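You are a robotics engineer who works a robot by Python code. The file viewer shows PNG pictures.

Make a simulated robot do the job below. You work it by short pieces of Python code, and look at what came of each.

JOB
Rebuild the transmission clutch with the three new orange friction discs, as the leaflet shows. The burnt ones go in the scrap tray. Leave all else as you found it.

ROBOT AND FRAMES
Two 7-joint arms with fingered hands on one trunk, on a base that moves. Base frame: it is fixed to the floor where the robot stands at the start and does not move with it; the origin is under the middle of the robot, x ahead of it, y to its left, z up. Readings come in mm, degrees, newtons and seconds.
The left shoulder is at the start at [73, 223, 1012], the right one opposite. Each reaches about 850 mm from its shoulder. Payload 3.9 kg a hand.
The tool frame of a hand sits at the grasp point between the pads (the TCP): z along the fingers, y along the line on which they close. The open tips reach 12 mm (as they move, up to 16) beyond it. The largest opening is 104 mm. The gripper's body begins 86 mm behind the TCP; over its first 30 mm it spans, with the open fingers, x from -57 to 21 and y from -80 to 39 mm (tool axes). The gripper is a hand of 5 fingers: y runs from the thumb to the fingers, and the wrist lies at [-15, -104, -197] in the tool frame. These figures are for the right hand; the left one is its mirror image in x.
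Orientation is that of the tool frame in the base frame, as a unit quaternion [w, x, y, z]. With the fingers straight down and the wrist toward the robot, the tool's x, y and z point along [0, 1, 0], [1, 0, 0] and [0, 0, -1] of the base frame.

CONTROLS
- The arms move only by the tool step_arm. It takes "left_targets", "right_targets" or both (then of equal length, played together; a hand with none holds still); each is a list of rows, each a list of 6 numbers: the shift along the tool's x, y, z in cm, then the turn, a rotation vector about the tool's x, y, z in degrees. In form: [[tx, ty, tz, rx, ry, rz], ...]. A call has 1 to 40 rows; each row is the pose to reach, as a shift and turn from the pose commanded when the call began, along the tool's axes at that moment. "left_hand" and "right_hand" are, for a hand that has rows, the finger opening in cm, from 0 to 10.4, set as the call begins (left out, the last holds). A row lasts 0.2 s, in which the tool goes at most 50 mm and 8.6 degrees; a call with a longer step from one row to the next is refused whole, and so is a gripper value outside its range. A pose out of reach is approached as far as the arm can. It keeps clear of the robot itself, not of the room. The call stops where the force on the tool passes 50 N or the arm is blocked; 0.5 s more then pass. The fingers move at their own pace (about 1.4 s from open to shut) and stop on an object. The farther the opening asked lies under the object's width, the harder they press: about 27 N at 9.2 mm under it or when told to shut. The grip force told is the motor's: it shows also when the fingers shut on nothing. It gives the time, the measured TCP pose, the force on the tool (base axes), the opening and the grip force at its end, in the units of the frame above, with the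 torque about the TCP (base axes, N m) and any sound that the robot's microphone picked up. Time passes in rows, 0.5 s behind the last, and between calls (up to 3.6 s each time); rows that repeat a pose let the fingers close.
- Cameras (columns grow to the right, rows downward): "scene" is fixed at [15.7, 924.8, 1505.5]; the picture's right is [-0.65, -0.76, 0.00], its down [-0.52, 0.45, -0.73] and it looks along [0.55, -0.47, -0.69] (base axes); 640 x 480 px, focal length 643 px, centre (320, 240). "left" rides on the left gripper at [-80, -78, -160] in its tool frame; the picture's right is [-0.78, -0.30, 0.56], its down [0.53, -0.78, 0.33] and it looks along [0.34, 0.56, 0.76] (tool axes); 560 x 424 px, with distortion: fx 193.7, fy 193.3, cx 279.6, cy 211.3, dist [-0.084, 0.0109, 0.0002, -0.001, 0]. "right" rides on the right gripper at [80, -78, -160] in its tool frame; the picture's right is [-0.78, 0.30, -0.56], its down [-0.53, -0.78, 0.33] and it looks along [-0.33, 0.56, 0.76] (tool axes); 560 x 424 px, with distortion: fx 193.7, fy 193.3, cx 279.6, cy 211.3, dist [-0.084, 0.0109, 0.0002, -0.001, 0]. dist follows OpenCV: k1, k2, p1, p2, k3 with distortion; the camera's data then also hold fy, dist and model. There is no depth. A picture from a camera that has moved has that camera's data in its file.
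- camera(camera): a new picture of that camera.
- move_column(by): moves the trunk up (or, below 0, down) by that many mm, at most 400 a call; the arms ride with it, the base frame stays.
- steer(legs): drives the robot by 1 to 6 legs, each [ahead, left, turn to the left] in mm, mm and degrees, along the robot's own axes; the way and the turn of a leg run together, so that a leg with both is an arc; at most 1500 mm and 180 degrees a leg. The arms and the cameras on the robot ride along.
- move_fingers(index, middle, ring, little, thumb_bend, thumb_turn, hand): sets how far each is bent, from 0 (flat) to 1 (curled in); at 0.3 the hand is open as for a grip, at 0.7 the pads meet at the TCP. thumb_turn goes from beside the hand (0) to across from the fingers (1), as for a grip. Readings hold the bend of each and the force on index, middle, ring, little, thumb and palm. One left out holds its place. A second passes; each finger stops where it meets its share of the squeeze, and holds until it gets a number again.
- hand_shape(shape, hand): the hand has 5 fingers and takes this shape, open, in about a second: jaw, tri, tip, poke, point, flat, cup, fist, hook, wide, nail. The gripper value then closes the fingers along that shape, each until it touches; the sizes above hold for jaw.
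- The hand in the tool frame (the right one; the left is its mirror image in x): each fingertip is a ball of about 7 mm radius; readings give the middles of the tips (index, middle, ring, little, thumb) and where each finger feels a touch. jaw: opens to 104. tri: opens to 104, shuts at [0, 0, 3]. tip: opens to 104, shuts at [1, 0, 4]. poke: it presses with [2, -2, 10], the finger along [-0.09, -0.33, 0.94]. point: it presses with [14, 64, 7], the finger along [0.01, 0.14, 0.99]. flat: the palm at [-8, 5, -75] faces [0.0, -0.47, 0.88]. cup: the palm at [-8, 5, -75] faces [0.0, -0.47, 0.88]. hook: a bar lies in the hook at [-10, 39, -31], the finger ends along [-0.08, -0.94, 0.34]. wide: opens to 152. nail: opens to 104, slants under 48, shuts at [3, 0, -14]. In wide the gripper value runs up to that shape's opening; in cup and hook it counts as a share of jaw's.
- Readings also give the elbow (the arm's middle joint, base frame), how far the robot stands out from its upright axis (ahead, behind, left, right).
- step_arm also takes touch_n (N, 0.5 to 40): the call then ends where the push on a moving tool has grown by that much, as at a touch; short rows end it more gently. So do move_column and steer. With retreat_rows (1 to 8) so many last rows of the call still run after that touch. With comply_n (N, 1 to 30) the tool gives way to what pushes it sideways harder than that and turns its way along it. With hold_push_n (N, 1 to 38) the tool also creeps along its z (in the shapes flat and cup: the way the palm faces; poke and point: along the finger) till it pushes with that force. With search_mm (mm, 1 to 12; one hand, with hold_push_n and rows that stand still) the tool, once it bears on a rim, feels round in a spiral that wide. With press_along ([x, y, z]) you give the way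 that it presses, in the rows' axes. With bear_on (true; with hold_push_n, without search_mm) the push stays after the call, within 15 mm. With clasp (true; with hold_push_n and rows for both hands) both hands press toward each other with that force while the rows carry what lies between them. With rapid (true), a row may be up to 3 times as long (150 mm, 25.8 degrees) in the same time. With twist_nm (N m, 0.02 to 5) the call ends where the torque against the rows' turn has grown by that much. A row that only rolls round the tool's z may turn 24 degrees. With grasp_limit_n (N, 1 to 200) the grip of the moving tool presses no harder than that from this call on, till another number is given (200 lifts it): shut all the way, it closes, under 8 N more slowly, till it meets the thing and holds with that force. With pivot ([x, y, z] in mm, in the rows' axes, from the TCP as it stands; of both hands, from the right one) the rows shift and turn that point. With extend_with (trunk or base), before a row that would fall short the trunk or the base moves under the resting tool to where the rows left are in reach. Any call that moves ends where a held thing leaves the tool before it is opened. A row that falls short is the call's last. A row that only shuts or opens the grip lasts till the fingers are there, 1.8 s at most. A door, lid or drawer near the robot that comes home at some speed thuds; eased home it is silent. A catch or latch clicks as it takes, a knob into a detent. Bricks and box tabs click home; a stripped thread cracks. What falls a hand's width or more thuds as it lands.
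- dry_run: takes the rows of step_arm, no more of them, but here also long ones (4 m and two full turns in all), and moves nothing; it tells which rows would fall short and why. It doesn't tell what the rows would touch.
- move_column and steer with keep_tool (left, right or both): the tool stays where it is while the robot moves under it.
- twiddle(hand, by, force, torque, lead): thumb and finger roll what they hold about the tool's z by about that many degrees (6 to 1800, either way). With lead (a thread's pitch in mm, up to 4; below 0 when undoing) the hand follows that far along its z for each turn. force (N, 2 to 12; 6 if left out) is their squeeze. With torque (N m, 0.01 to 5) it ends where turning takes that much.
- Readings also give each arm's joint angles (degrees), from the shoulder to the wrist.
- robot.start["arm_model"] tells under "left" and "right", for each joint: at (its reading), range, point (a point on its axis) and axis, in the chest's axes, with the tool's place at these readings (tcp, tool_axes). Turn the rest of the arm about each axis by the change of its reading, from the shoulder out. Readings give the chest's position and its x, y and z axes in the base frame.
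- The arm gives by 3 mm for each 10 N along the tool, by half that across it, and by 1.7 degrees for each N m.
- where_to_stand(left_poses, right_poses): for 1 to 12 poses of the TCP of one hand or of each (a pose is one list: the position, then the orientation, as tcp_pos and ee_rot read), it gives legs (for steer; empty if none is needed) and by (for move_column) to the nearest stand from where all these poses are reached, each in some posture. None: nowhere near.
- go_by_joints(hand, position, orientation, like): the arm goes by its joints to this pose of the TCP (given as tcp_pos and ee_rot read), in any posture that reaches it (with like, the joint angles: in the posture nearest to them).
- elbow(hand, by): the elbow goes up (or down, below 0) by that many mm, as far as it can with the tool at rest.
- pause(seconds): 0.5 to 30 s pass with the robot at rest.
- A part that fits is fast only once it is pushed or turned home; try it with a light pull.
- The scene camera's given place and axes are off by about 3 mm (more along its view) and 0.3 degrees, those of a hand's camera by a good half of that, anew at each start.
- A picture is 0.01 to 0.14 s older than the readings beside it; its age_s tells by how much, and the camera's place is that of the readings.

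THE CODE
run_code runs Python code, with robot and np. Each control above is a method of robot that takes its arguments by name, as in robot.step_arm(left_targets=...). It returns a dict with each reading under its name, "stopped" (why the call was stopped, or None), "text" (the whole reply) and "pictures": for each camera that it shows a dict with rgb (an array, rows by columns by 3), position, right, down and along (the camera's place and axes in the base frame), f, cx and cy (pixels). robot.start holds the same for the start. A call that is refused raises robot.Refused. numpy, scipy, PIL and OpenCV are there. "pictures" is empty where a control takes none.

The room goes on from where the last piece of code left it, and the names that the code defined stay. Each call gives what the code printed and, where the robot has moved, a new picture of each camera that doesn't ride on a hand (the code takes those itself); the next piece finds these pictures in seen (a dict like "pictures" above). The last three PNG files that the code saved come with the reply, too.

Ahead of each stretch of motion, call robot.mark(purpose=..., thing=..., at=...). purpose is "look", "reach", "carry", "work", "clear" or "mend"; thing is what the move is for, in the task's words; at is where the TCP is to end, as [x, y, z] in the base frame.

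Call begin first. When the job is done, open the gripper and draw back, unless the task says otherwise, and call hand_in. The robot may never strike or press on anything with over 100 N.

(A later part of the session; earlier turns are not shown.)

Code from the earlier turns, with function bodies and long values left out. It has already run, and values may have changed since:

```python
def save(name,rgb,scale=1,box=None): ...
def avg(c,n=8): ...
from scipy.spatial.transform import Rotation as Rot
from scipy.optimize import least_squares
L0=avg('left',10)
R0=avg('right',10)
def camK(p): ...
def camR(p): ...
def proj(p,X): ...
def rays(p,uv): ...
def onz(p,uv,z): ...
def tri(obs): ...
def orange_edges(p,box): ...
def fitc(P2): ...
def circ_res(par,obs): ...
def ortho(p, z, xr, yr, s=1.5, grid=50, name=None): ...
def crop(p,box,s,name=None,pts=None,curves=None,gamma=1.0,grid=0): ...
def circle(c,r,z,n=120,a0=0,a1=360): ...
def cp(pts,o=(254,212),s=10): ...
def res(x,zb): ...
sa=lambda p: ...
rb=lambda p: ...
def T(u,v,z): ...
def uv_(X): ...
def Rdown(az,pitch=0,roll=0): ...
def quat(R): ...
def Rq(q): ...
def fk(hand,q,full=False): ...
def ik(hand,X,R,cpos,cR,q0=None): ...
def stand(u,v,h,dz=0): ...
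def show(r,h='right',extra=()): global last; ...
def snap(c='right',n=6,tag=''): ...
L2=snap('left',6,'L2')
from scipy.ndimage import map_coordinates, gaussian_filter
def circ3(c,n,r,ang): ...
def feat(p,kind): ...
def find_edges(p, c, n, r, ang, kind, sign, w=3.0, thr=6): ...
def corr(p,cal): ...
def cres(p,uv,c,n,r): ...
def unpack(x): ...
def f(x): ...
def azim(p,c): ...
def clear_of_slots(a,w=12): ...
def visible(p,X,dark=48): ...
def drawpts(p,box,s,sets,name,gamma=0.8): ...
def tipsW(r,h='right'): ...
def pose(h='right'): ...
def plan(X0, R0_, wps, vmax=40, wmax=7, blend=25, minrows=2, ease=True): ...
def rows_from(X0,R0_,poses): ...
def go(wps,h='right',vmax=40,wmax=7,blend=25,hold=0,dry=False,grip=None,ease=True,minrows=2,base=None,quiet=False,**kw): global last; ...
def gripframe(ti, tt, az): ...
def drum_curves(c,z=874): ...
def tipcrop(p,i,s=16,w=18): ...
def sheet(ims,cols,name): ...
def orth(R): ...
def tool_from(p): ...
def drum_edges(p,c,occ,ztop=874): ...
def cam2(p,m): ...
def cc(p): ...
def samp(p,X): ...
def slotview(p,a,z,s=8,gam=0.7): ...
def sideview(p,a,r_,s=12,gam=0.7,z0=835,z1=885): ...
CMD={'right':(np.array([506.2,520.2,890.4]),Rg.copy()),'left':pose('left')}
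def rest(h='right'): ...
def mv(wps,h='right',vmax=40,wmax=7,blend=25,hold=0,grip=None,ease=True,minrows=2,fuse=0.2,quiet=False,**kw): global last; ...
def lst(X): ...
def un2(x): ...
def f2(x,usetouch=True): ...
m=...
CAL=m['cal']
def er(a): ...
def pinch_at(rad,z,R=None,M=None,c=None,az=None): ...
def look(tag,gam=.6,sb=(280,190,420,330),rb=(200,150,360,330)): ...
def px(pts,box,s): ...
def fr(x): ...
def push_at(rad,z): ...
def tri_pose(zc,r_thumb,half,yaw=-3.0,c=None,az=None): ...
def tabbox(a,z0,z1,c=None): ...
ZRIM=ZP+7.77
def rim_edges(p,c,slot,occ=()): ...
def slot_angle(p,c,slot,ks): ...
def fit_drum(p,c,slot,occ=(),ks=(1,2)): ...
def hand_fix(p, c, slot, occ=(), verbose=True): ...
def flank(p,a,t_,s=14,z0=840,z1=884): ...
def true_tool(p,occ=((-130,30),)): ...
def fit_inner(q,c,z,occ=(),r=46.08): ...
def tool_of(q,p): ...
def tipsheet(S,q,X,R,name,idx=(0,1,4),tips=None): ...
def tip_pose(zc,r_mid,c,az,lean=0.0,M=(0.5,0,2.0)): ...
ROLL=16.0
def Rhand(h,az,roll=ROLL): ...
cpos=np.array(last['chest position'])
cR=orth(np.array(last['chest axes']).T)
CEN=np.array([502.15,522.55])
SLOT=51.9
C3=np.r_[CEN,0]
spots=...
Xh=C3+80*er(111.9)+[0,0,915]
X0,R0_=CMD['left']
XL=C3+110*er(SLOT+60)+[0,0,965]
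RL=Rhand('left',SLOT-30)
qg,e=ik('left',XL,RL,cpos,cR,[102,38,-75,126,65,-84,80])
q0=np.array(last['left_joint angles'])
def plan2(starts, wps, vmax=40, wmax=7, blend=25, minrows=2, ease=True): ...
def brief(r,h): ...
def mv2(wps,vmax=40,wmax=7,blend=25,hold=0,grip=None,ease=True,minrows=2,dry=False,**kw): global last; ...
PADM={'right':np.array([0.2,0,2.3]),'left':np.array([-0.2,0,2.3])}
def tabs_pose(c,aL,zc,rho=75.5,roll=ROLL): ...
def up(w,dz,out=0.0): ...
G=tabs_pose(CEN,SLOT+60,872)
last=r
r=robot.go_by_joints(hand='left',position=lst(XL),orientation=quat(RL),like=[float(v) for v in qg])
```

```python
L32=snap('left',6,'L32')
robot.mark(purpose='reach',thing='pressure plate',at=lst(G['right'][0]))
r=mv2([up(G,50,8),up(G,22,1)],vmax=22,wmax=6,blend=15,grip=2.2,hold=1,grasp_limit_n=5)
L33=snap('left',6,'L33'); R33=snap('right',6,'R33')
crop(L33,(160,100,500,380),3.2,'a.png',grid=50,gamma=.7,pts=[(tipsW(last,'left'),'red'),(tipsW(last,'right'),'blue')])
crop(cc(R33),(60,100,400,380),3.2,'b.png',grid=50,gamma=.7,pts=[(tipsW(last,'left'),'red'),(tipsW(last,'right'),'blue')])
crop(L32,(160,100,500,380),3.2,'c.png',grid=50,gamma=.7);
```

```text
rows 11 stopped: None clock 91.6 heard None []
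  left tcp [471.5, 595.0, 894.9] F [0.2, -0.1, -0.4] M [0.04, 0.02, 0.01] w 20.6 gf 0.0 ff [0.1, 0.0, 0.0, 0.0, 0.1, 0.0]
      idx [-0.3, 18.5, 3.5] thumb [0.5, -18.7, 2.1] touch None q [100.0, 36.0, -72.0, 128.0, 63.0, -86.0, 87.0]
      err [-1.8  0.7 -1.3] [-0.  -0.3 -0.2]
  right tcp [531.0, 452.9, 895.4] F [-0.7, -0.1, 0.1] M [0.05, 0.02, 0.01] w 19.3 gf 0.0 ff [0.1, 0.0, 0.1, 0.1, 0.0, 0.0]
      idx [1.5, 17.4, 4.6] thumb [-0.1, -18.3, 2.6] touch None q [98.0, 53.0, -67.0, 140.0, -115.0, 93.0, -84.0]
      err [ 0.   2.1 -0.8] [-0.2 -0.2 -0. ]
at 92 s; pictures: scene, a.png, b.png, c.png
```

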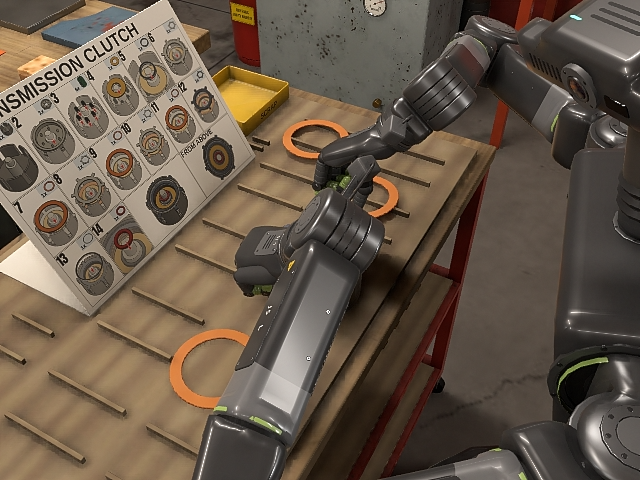

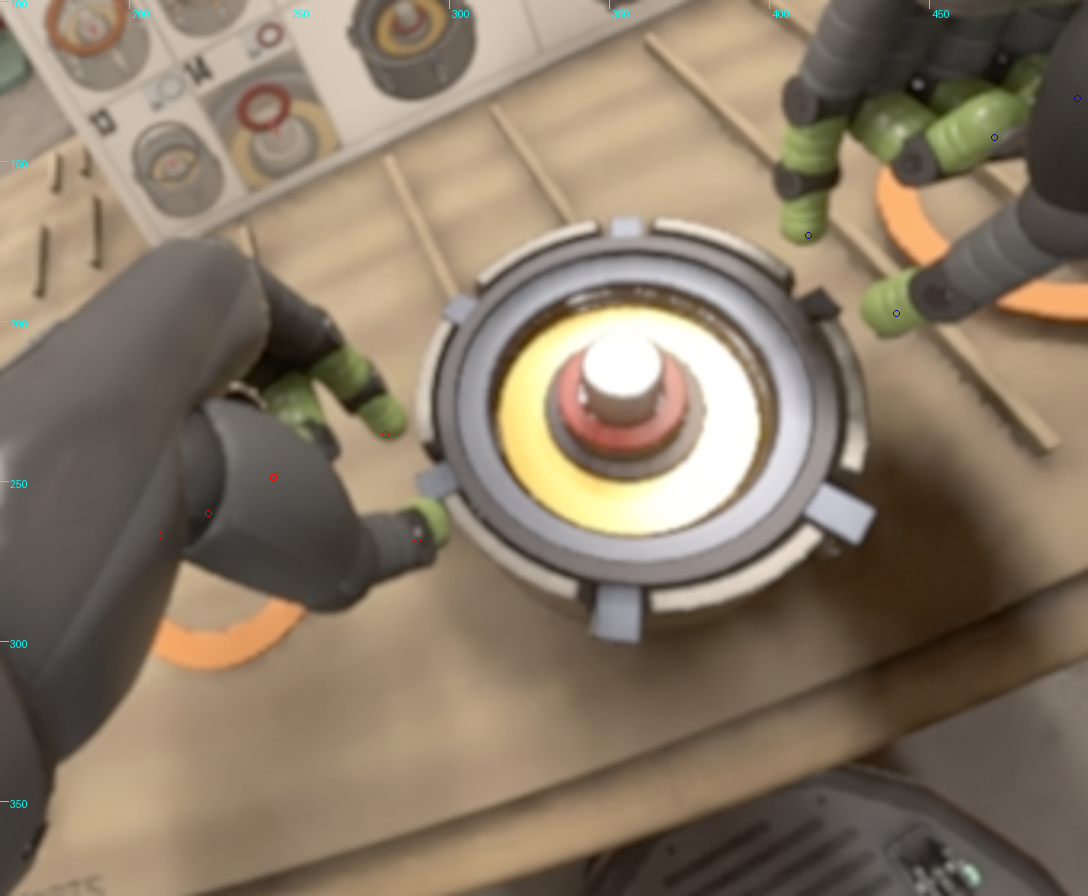

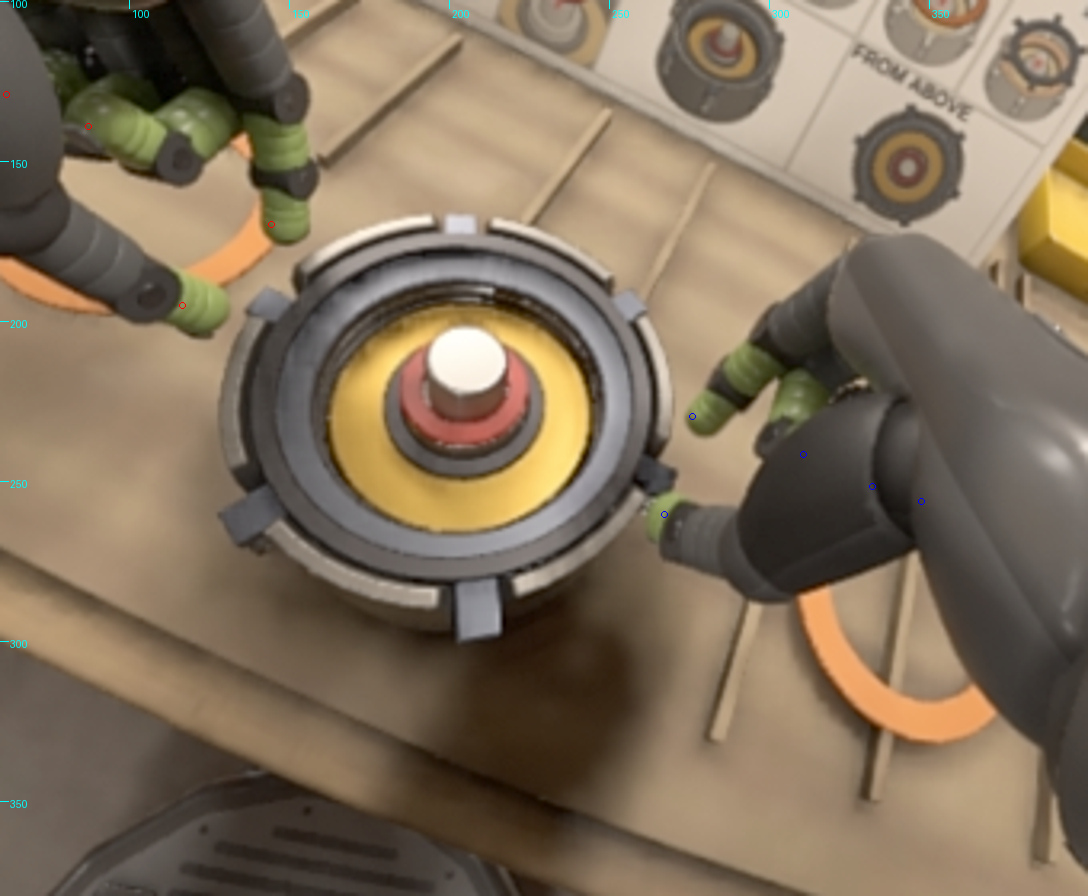

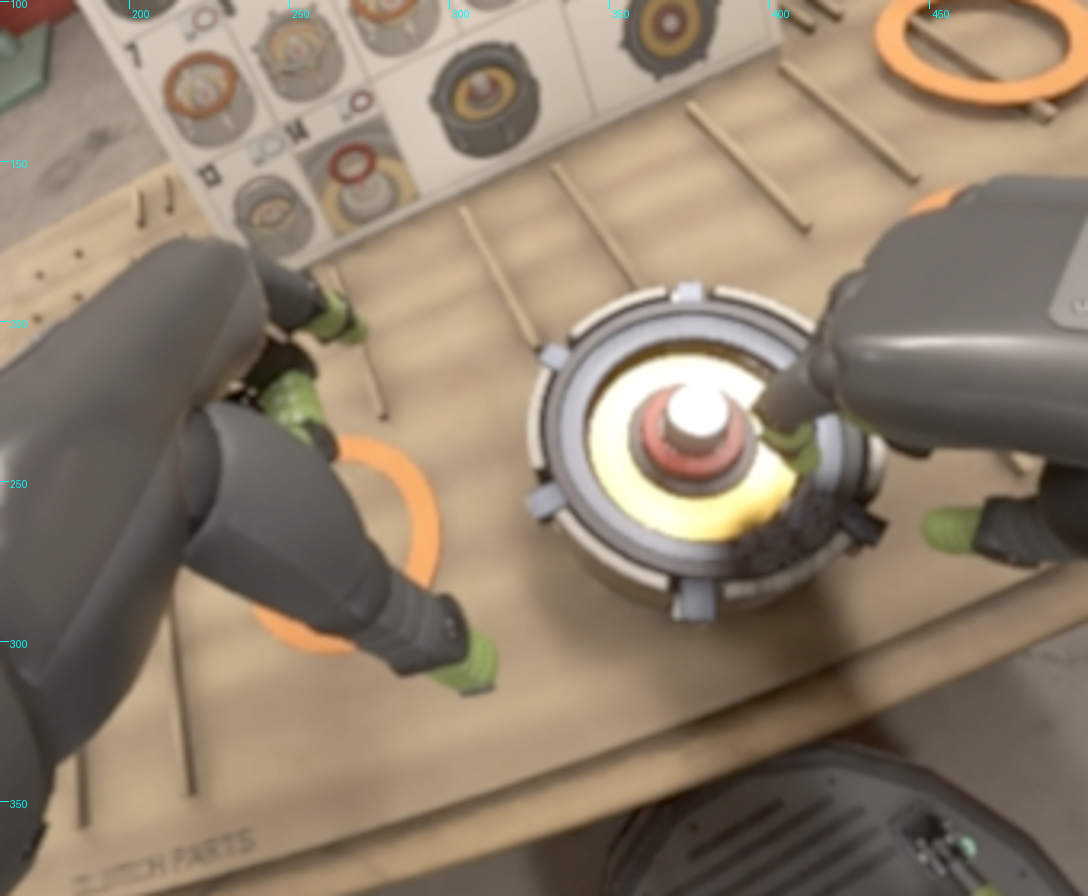

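```python
Lm=dict(L33); Lm['rgb']=L33['rgb'][:,::-1].copy()
a=crop(R33,(250,195,320,285),7,gamma=.7,grid=10); b=crop(Lm,(250,195,320,285),7,gamma=.7,grid=10)
sheet([a,b],2,'a.png')
a=crop(R33,(105,150,175,220),8,gamma=.7,grid=10); b=crop(Lm,(105,150,175,220),8,gamma=.7,grid=10)
sheet([a,b],2,'b.png')
def green(p):
    im=p['rgb'].astype(float); return np.clip(((im[...,1]-im[...,0])/(im.sum(2)+30)+0.035)/0.07,0,1)
def shift_between(A,B,box):
    x0,y0,x1,y1=box; yy,xx=np.mgrid[y0:y1,x0:x1]; A_=gaussian_filter(A,1.0); B_=gaussian_filter(B,0.6)
    def f(d):
        b=map_coordinates(B_,[yy+d[1],xx+d[0]],order=3).ravel(); a=A_[y0:y1,x0:x1].ravel()
        return (a-a.mean())/a.std()-(b-b.mean())/b.std()
    s=least_squares(f,[0.3,0.3],diff_step=None,x_scale=1); return s.x.round(2),np.sqrt(np.mean(s.fun**2)).round(2)
print('index',shift_between(green(R33),green(Lm),(270,203,303,240)),'thumb',shift_between(green(R33),green(Lm),(257,249,278,274)))
lum=lambda p:np.log(p['rgb'].astype(float).mean(2)+20)
print('palm',shift_between(lum(R0),lum({'rgb':L0['rgb'][:,::-1]}),(395,280,430,315)))
qR=hand_fix(R33,CEN,SLOT); qL=hand_fix(L33,CEN,SLOT); qL32=hand_fix(L32,CEN,SLOT,[(-130,-20)])
for h,q,p in (('right',qR,R33),('left',qL,L33)): print(h,'true',tool_of(q,p)[0],'cmd',CMD[h][0],'read',pose(h)[0],'cam',tool_from(p)[0])
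```

```text
index (array([-1.75,  1.02]), np.float64(0.22)) thumb (array([-2.19,  1.27]), np.float64(0.25))
palm (array([  9.17, -13.31]), np.float64(0.66))
R33 shift [-0.71  0.91 -0.87] mad 0.14 29 72
L33 shift [-2.89 -2.08  1.35] mad 0.13 29 72
L32 shift [-2.43 -2.04  0.32] mad 0.18 31 48
right true [530.3  452.03 896.01] cmd [530.99 450.8  896.16] read [531.  452.9 895.4] cam [531.   451.12 896.89]
left true [472.09 592.47 897.53] cmd [473.31 594.3  896.16] read [471.5 595.  894.9] cam [474.98 594.55 896.18]
at 92 s; pictures: a.png, b.png
```

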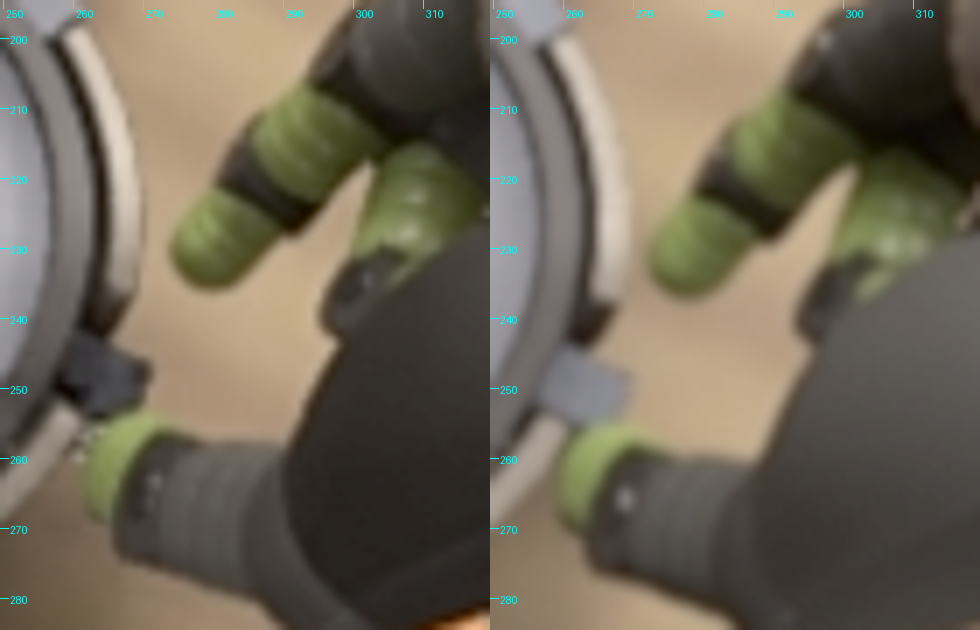

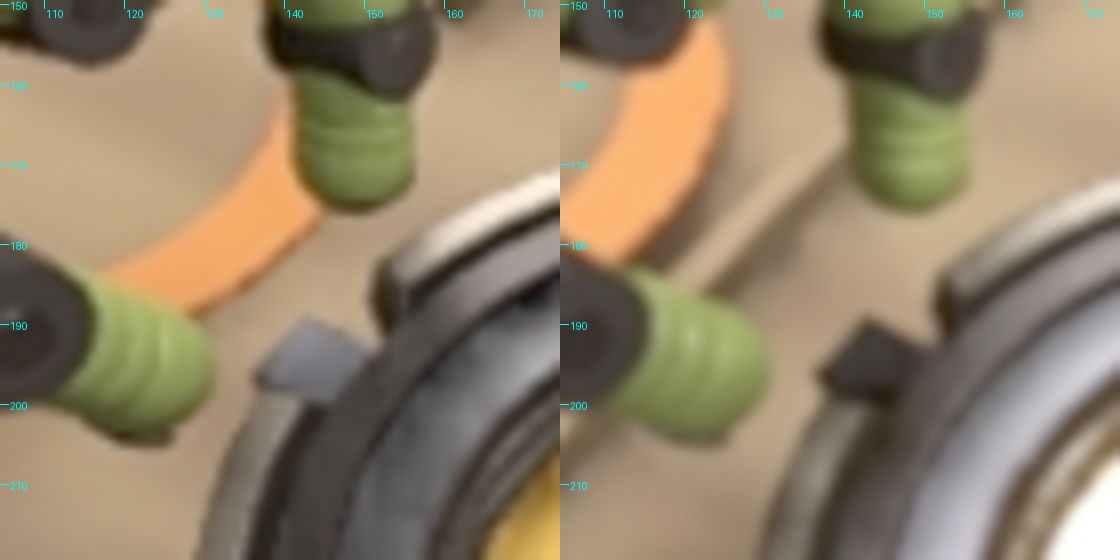

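```python
mir=lambda uv:np.array([559-uv[0],uv[1]])
obsT=[('R','right',0,np.array([279.2,229.9])),('R','right',1,np.array([269.4,261.0])),('R','left',0,np.array([148.9,168.9])),('R','left',1,np.array([124.5,195.4])),
      ('L','left',0,mir([279.2-1.75,229.9+1.02])),('L','left',1,mir([269.4-2.19,261+1.27])),('L','right',0,mir([148.1,168.9])),('L','right',1,mir([123.6,195.6]))]
RIM={'R33':rim_edges(qR,CEN,SLOT),'L33':rim_edges(qL,CEN,SLOT),'L32':rim_edges(qL32,CEN,SLOT,[(-130,-20)])}
LV_=[L0,L2,L32,L33]; DOL=[]
for p,names,q in [(L0,'AB',L0),(L2,'C',L2),(L32,'A',qL32)]:
    for k in names:
        c,n=m['D'][k]; az=azim(p,c[:2]); A=np.arange(0,360,6.); rel=np.abs((A-az+180)%360-180)
        DOL+=[(p,k,0,find_edges(q,c,n,61.3,A[rel>85],'orange',-1,4,12)),(p,k,1,find_edges(q,c,n,46,A[rel<85],'orange',1,4,12))]
def un3(x): return x[:6],x[6:18].reshape(4,3),x[18:21],x[21:27].reshape(2,3),x[27:30],x[30:33]
def f3(x):
    cl,dv,dr,pads,rl,rr_=un3(x); cal_=dict(CAL); cal_['left']=cl; out=[]
    def cam(p):
        q=corr(p,cal_); q['position']=q['position']+(dr if p is R33 else dv[[id(v) for v in LV_].index(id(p))])
        if p is R33 or p is L33:
            Q=Rot.from_rotvec(np.radians(rr_ if p is R33 else rl)).as_matrix()
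            for k in('right','down','along'): q[k]=Q@q[k]
        return q
    for p in (R33,L33,L32):
        o,i=RIM[p['tag']]; q=cam(p); out+=[cres(q,o,np.r_[CEN,ZRIM],[0,0,1],68.55)/1.0,cres(q,i,np.r_[CEN,ZRIM],[0,0,1],64.16)/1.0]
    for p,k,i,uv in DOL: out.append(cres(cam(p),uv,*m['D'][k],m['rr'][i])/3)
    for cm,h,i,uv in obsT:
        p=R33 if h=='right' else L33; X,R=tool_from(p); X=X+(dr if h=='right' else dv[3]); t=pads[i]*([1,1,1] if h=='right' else [-1,1,1])
        out.append((proj(cam(R33 if cm=='R' else L33),X+R@t)[0]-uv)/0.5)
    out+=[cl/[1.7,1.7,2.5,.18,.18,.18],dv.ravel()/0.9,dr/0.9,(pads-[[0.5,18,2.8],[0,-18.5,1.8]]).ravel()/1.5,rl/0.06,rr_/0.06]
    out+=[(tool_from(L33)[0]+dv[3]-L33['tcp'])/1.3]
    return np.concatenate(out)
s=least_squares(f3,np.r_[np.zeros(21),0.5,18,2.8,0,-18.5,1.8,np.zeros(6)],loss='soft_l1'); cl,dv,dr,pads,rl,rr_=un3(s.x); print(cl,dv,dr,pads,rl,rr_,np.mean(s.fun**2),sep='\n')
CAL['left']=cl
qL=hand_fix(L33,CEN,SLOT)
for h,q,p in (('right',qR,R33),('left',qL,L33)): print(h,'true',tool_of(q,p)[0],'cmd',CMD[h][0])
cP=fit_inner(qR,CEN,874.3); fit_inner(qL,CEN,874.3)
sheet([slotview(p,SLOT+60*k,874.3,7,.5) for p in (qR,qL) for k in range(6)],6,'a.png')
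```

```text
[-0.82  0.23 -2.21  0.22 -0.23 -0.19]
[[-0.99 -0.7  -0.85]
 [-0.44  0.48 -0.49]
 [ 0.2  -1.25 -0.53]
 [-0.55 -1.51 -0.24]]
[-0.22  0.79 -0.51]
[[  1.29  17.71   2.76]
 [ -0.48 -17.52   4.84]]
[ 0.03 -0.02 -0.01]
[0.01 0.12 0.03]
0.12337040736174869
L33 shift [-0.57 -1.43  0.03] mad 0.14 29 72
right true [530.3  452.03 896.01] cmd [530.99 450.8  896.16]
left true [474.41 593.12 896.21] cmd [473.31 594.3  896.16]
inner R33 [501.88 522.22] 73 0.28
inner L33 [501.66 521.62] 73 0.25
at 92 s; pictures: a.png
```

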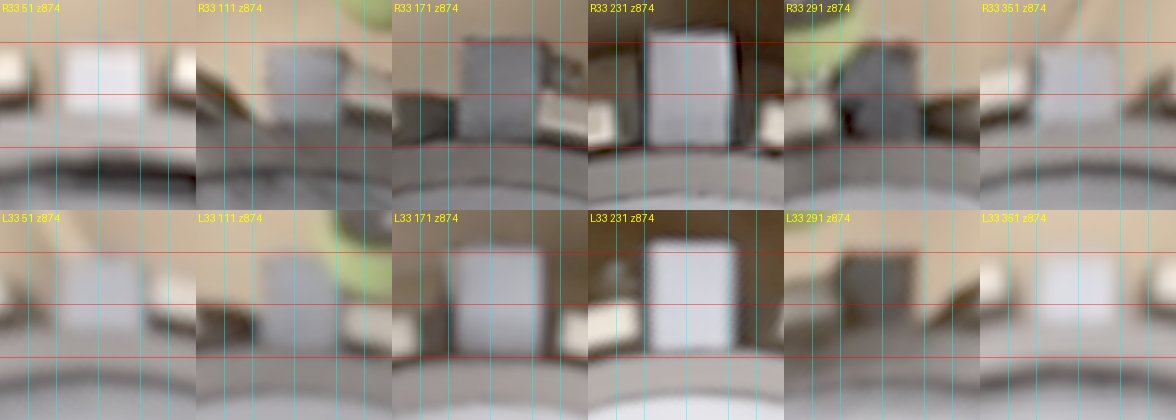

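```python
PADM={'right':np.array([0.4,0,3.0]),'left':np.array([-0.4,0,3.0])}
def locate2(tag,occ=(),setcmd=False):
    out={}
    for h,c in (('right','R'),('left','L')):
        p=snap(h,5,c+tag); q=hand_fix(p,CEN,SLOT,occ,verbose=False); X,R=tool_of(q,p); out[h]=(q,X,R,p)
        print(h,'true',X.round(1),'minus cmd',(X-CMD[h][0]).round(1),'shift',(q['position']-cc(p)['position']).round(1))
        if setcmd: CMD[h]=(X,CMD[h][1])
    return out
def look2(Q,gam=.7,curves=None):
    a=crop(Q['right'][0],(110,140,330,320),5,'a.png',gamma=gam,curves=curves); b=crop(Q['left'][0],(230,140,450,320),5,'b.png',gamma=gam,curves=curves)
CMD['right']=(tool_of(qR,R33)[0],CMD['right'][1]); CMD['left']=(tool_of(qL,L33)[0],CMD['left'][1])
cP=np.array([501.65,521.85]); aP=52.35
G=tabs_pose(cP,aP+60,871.7)
robot.mark(purpose='reach',thing='pressure plate',at=lst(G['right'][0]))
r=mv2([up(G,10),G],vmax=4,blend=4,touch_n=3)
Q=locate2('34'); look2(Q)
```

```text
rows 8 stopped: None clock 93.6 heard None []
  left tcp [471.4, 592.2, 873.8] F [-0.5, -0.1, 0.5] M [-0.04, -0.01, -0.01] w 20.6 gf 0.0 ff [0.0, 0.0, 0.1, 0.0, 0.0, 0.1]
      idx [-0.3, 18.5, 3.5] thumb [0.5, -18.7, 2.1] touch None q [98.0, 36.0, -74.0, 129.0, 59.0, -85.0, 88.0]
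      err [-1.1 -0.6 -0.7] [-0.  -0.2 -0.1]
  right tcp [531.5, 450.7, 874.6] F [0.6, 0.5, -0.1] M [0.01, 0.0, 0.0] w 19.3 gf 0.0 ff [0.1, 0.1, 0.0, 0.1, 0.0, 0.0]
      idx [1.5, 17.4, 4.6] thumb [-0.1, -18.3, 2.6] touch None q [95.0, 54.0, -69.0, 141.0, -120.0, 91.0, -84.0]
      err [ 0.7 -0.2  0.1] [-0.2 -0.2 -0.5]
right true [531.3 450.1 875. ] minus cmd [ 0.5 -0.8  0.6] shift [-0.7 -0.1  0.5]
left true [473.  593.  874.6] minus cmd [0.5 0.2 0.2] shift [-0.9 -0.4  0.7]
at 94 s; pictures: scene, a.png, b.png
```

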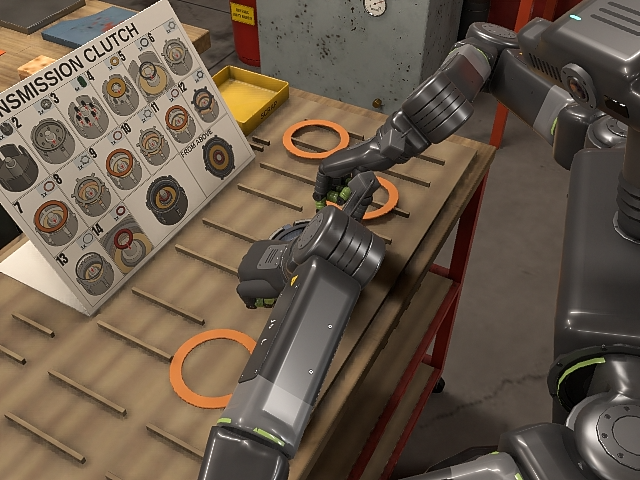

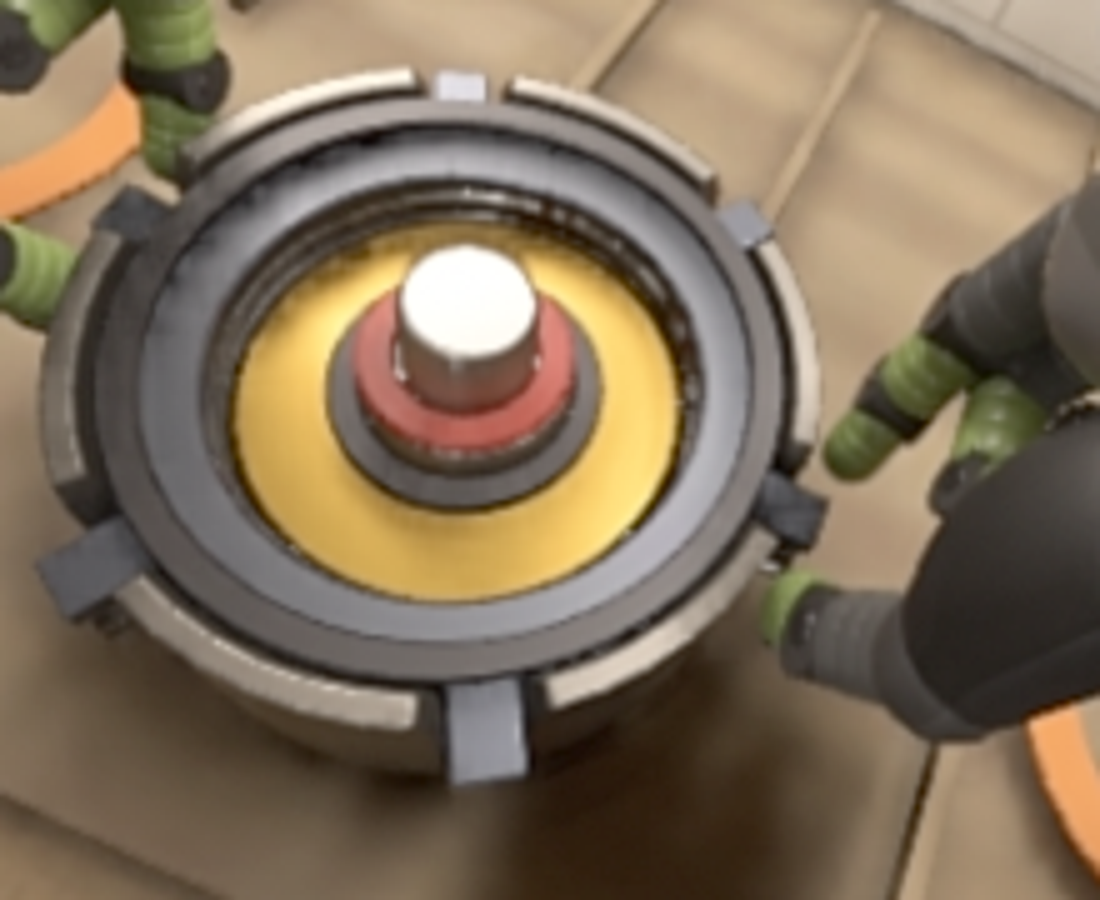

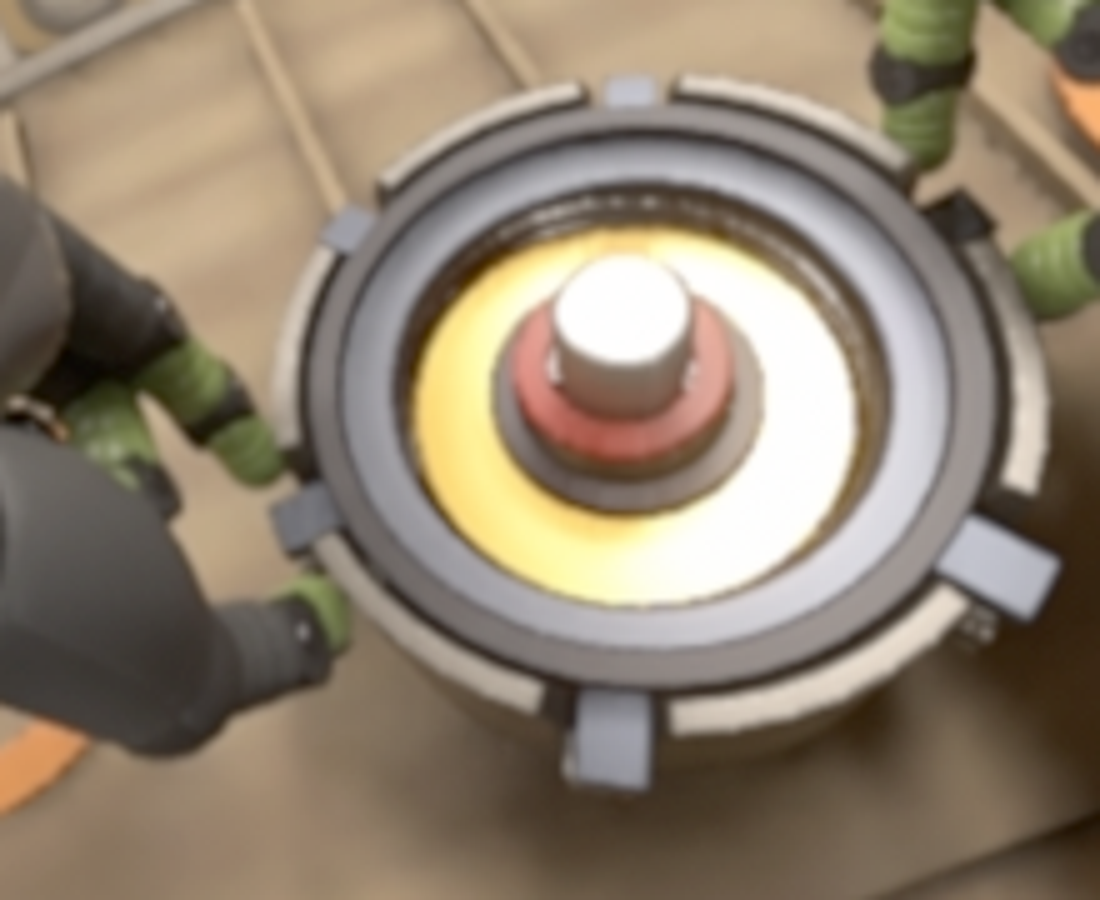

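```python
eL=er(aP+60)
G2={'right':(CMD['right'][0]+1.7*eL-[0,0,0.5],CMD['right'][1]),'left':(CMD['left'][0]-0.6*eL-[0,0,0.2],CMD['left'][1])}
r=mv2([G2],ease=False,minrows=1)
robot.mark(purpose='work',thing='pressure plate',at=lst(G2['right'][0]))
r=mv2([G2],ease=False,minrows=1,hold=2,grip=0.0,grasp_limit_n=5)
Q=locate2('35'); look2(Q)
```

```text
rows 1 stopped: None clock 94.3 heard None []
  left tcp [471.6, 591.7, 873.7] F [-0.3, -0.5, -0.6] M [-0.02, 0.0, 0.0] w 20.5 gf 0.1 ff [0.2, 0.1, 0.1, 0.0, 0.1, 0.0]
      idx [0.0, 18.0, 3.3] thumb [0.5, -18.7, 2.1] touch None q [98.0, 36.0, -74.0, 129.0, 59.0, -85.0, 88.0]
      err [-1.1 -0.5 -0.6] [-0.  -0.2  0.1]
  right tcp [531.6, 451.4, 874.4] F [0.0, 0.2, 0.2] M [-0.02, -0.02, -0.01] w 19.3 gf 0.0 ff [0.0, 0.0, 0.0, 0.0, 0.0, 0.1]
      idx [1.5, 17.4, 4.6] thumb [-0.1, -18.3, 2.6] touch None q [95.0, 54.0, -69.0, 141.0, -120.0, 91.0, -84.0]
      err [ 1.4 -1.1  0.4] [-0.2 -0.2 -0.5]
rows 3 stopped: None clock 96.1 heard None []
  left tcp [471.8, 594.7, 877.1] F [-0.29, 2.46, 3.3] M [-0.03, -0.02, 0.01] w 0.1 gf 5.2 ff [9.4, 0.0, 0.1, 0.0, 7.8, 0.1]
      idx [-0.6, 8.8, 4.9] thumb [0.7, -9.5, 2.9] touch [[-2.2, 6.1, 5.4], None, None, None, [-0.2, -6.4, 4.0]] q [98.0, 36.0, -73.0, 129.0, 59.0, -85.0, 88.0]
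      err [-0.9  2.5  2.8] [ 0.1 -0.4  0. ]
  right tcp [534.9, 451.4, 874.6] F [2.58, -0.15, 2.44] M [0.07, -0.02, -0.01] w 0.0 gf 4.9 ff [12.2, 0.0, 0.1, 0.0, 0.0, 0.0]
      idx [2.9, 1.6, 4.4] thumb [-4.0, -1.6, 2.0] touch [[1.5, -0.2, 3.3], None, None, None, None] q [95.0, 54.0, -69.0, 141.0, -120.0, 91.0, -84.0]
      err [ 4.7 -1.1  0.6] [ 0.1 -0.5 -0.7]
right true [534.6 451.4 876.6] minus cmd [ 4.4 -1.1  2.6] shift [0.5 2.4 0.5]
left true [474.1 593.7 877.3] minus cmd [1.4 1.5 3. ] shift [-0.3  0.3  0.6]
at 96 s; pictures: scene, a.png, b.png
```

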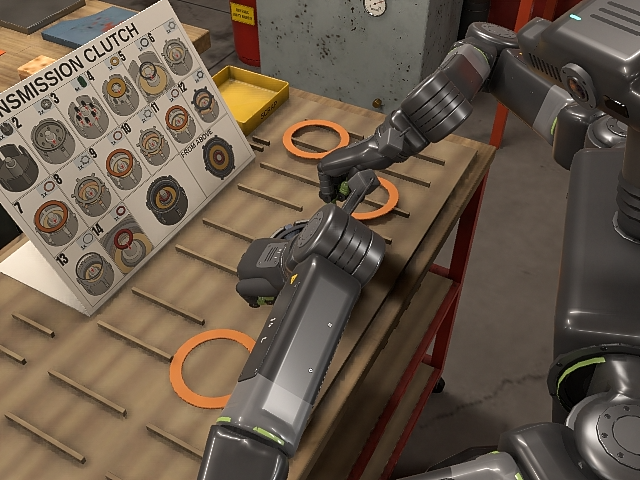

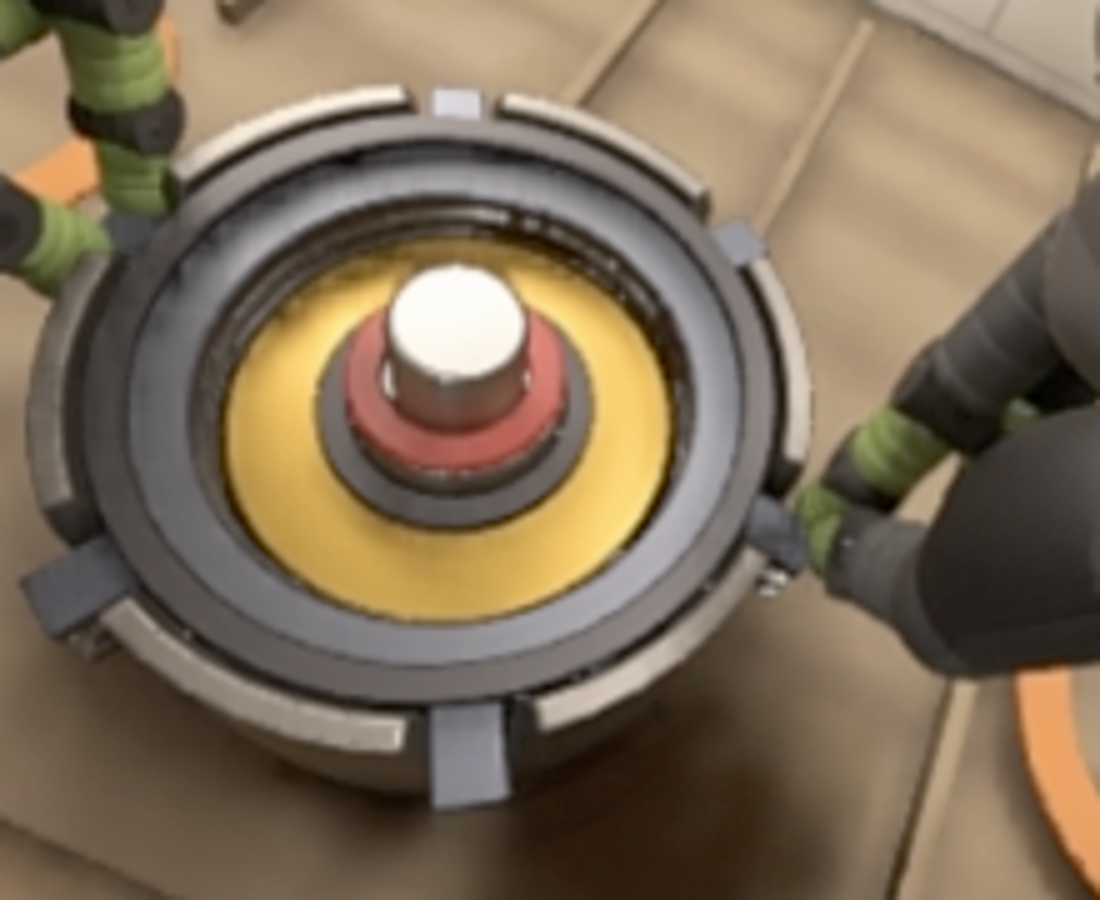

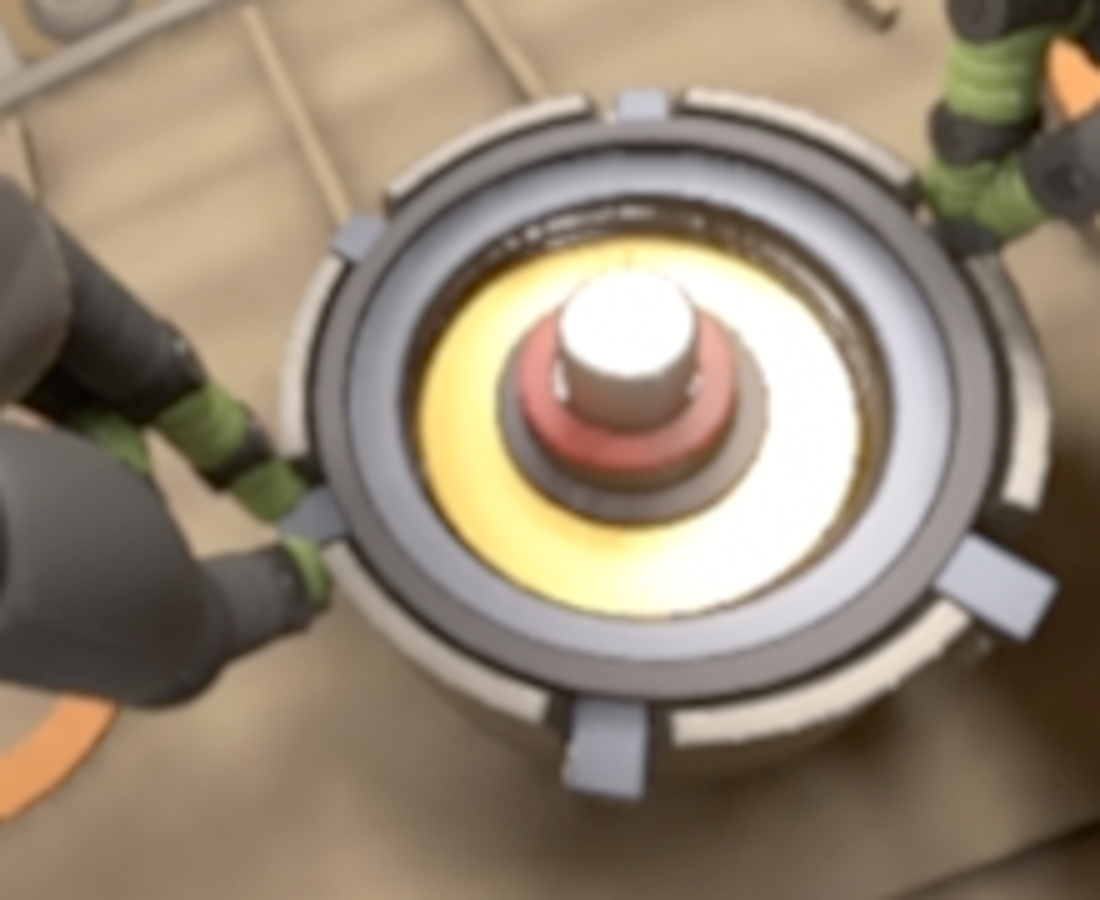

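```python
robot.mark(purpose='mend',thing='pressure plate',at=lst(G['right'][0]))
r=mv2([G2],ease=False,minrows=1,hold=1,grip=1.8)
Q=locate2('36',setcmd=True)
cP=(fit_inner(Q['right'][0],cP,874.3)+fit_inner(Q['left'][0],cP,874.3))/2
def tab_fit(q,c,a0,z,ks=(0,2,3,5),rr=(70.5,74.5)):
    # tangential offsets of the tabs from a luminance template; returns offsets in mm
    out={}
    for k in ks:
        a=a0+60*k; e=er(a); t=np.array([-e[1],e[0],0]); tt=np.arange(-12,12.01,.1)
        X=np.r_[c[:2],z]+np.linspace(*rr,6)[:,None,None]*e+tt[None,:,None]*t
        im=samp(q,X).astype(float).mean(0); f=(im[:,2]-im[:,0])/(im.sum(1)+30); f=gaussian_filter(f,4); g=np.gradient(f)
        sc=g[10:121]-g[120:231]; out[k]=round(float(tt[10:121][np.argmax(sc)]+5.5),1)
    return out
print(cP,tab_fit(Q['right'][0],cP,aP,874.3),tab_fit(Q['left'][0],cP,aP,874.3))
fit_drum(Q['right'][0],CEN,SLOT,ks=(0,3)); fit_drum(Q['left'][0],CEN,SLOT,ks=(2,5))
sheet([slotview(p,SLOT+60*k,874.3,7,.5) for p in (Q['right'][0],Q['left'][0]) for k in range(6)],6,'c.png'); look2(Q)
```

```text
rows 2 stopped: None clock 98.7 heard None []
  left tcp [472.2, 594.5, 879.2] F [0.04, 0.42, 0.59] M [0.04, 0.02, 0.01] w 20.0 gf 0.0 ff [0.0, 0.0, 0.0, 0.0, 0.0, 0.0]
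      idx [-0.1, 16.1, 4.5] thumb [0.5, -16.7, 2.7] touch None q [98.0, 36.0, -73.0, 129.0, 60.0, -85.0, 88.0]
      err [-0.5  2.3  4.9] [ 0.1 -0.3  0.1]
  right tcp [535.2, 451.2, 876.8] F [0.92, 0.0, -0.04] M [-0.02, 0.0, 0.01] w 18.5 gf 0.1 ff [0.0, 0.0, 0.1, 0.0, 0.5, 0.0]
      idx [-0.2, 16.2, 4.3] thumb [-0.5, -18.5, 3.0] touch [None, None, None, None, [2.8, -11.9, 3.6]] q [95.0, 54.0, -69.0, 140.0, -120.0, 91.0, -84.0]
      err [ 5.  -1.3  2.8] [ 0.1 -0.5 -0.8]
right true [535.7 451.1 876.5] minus cmd [ 5.5 -1.4  2.5] shift [-0.5  1.4 -0. ]
left true [473.7 594.  878.3] minus cmd [1.  1.8 4. ] shift [-0.6 -0.8 -0.8]
inner R36 [501.84 522.53] 71 0.25
inner L36 [501.77 522.  ] 72 0.24
[501.8  522.26] {0: -0.4, 2: 0.1, 3: 0.4, 5: -0.8} {0: -0.7, 2: 0.3, 3: 0.9, 5: -0.7}
R36 centre [502.16 522.55] n 30 72 mad 0.15 slot edges [(-9.2, 9.4), (-8.9, 9.1)] -> 52.0
L36 centre [502.15 522.55] n 29 72 mad 0.09 slot edges [(-9.2, 8.5), (-9.5, 9.4)] -> 51.7
at 99 s; pictures: scene, c.png, a.png, b.png
```

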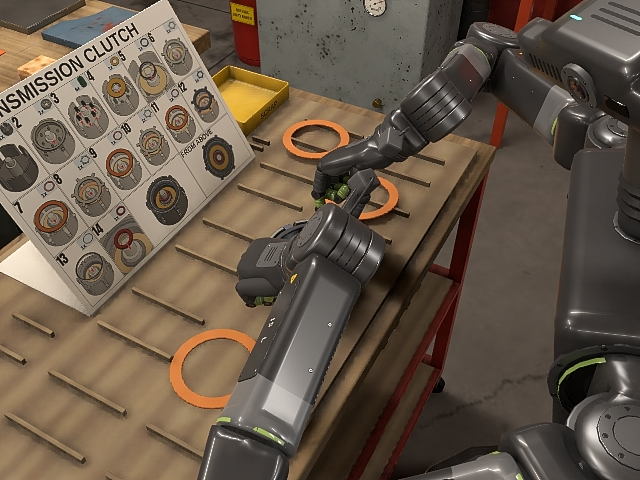

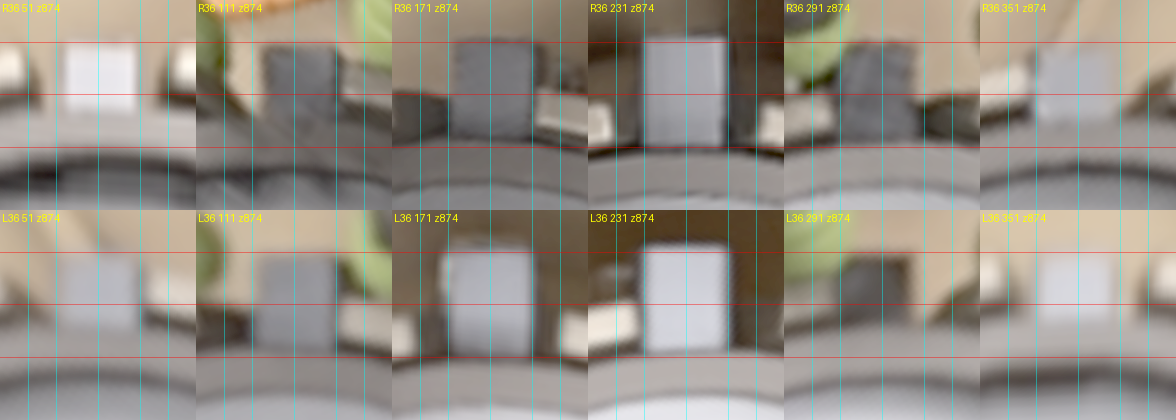

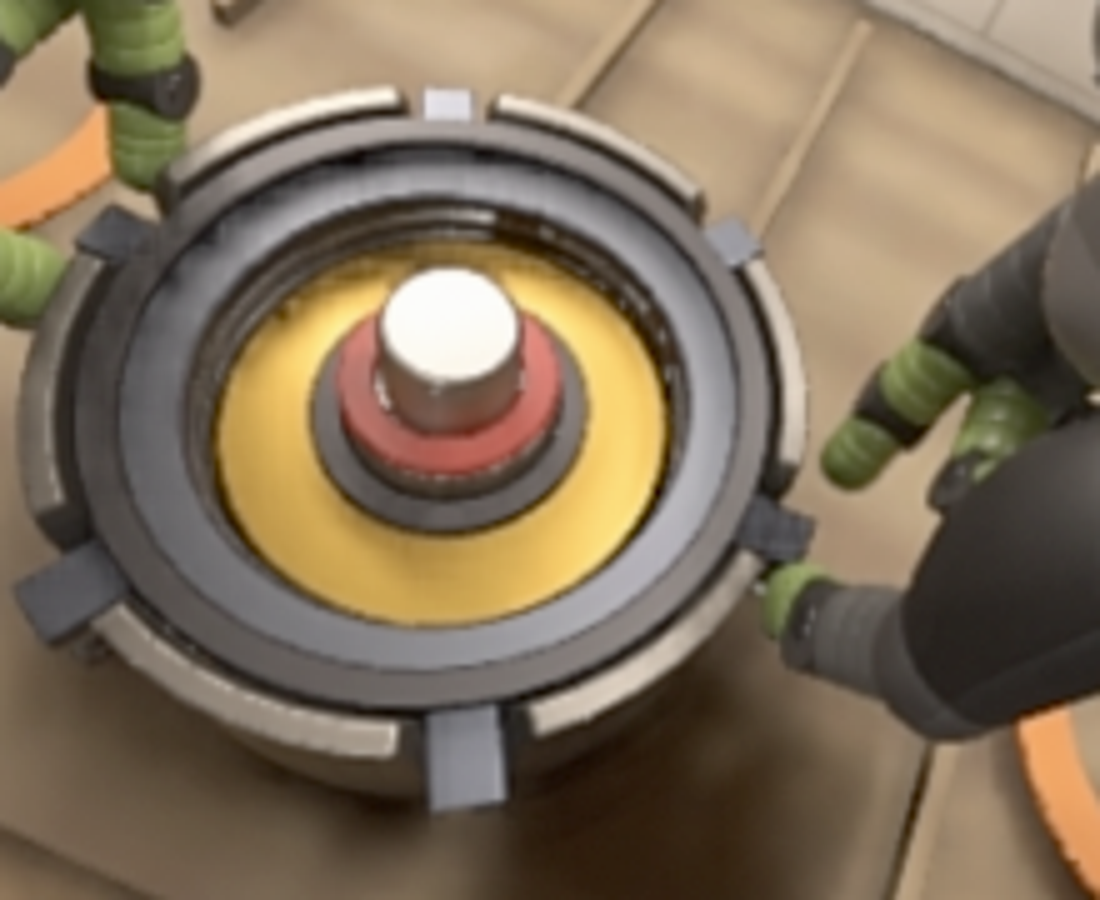

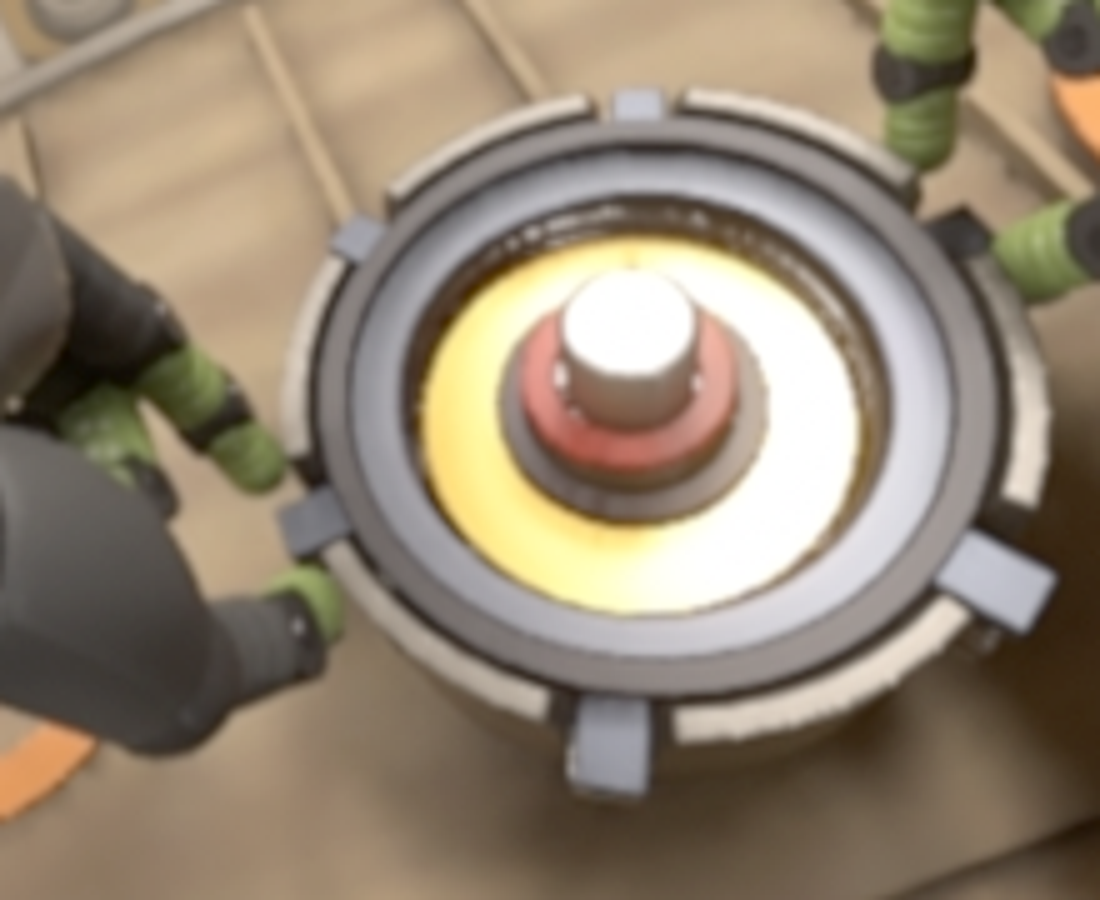

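```python
cP=np.array([501.7,522.2]); aP=52.2
G=tabs_pose(cP,aP+60,871.3,rho=74.0)
r=mv2([G],vmax=2.2,ease=False,hold=1)
Q=locate2('37'); look2(Q)
```

```text
rows 4 stopped: None clock 100.0 heard None []
  left tcp [471.7, 591.7, 869.7] F [0.3, 3.8, 0.1] M [0.03, -0.03, 0.04] w 20.7 gf 4.7 ff [3.4, 0.0, 0.0, 0.1, 1.1, 0.0]
      idx [-0.5, 15.3, 3.5] thumb [0.0, -15.1, 2.3] touch [[-5.4, 13.4, 4.5], None, None, None, [-6.1, -13.8, 4.9]] q [97.0, 36.0, -74.0, 129.0, 58.0, -85.0, 89.0]
      err [-1.6 -0.1 -4.4] [ 0.1 -0.4  0.4]
  right tcp [526.1, 452.2, 871.8] F [2.1, -1.7, 1.4] M [-0.02, 0.01, -0.03] w 17.4 gf 0.1 ff [1.9, 0.1, 0.1, 0.0, 0.2, 0.0]
      idx [0.3, 16.3, 3.9] thumb [-0.5, -16.7, 3.0] touch [[5.0, 16.5, 6.2], None, None, None, None] q [95.0, 53.0, -69.0, 142.0, -121.0, 92.0, -83.0]
      err [-4.  -0.4 -2.3] [ 0.2 -0.4 -0.2]
right true [525.6 452.9 871.7] minus cmd [-4.5  0.3 -2.3] shift [1.2 1.2 0.2]
left true [472.6 590.8 870.2] minus cmd [-0.7 -1.  -3.9] shift [-0.6 -1.3 -1.5]
at 100 s; pictures: scene, a.png, b.png
```

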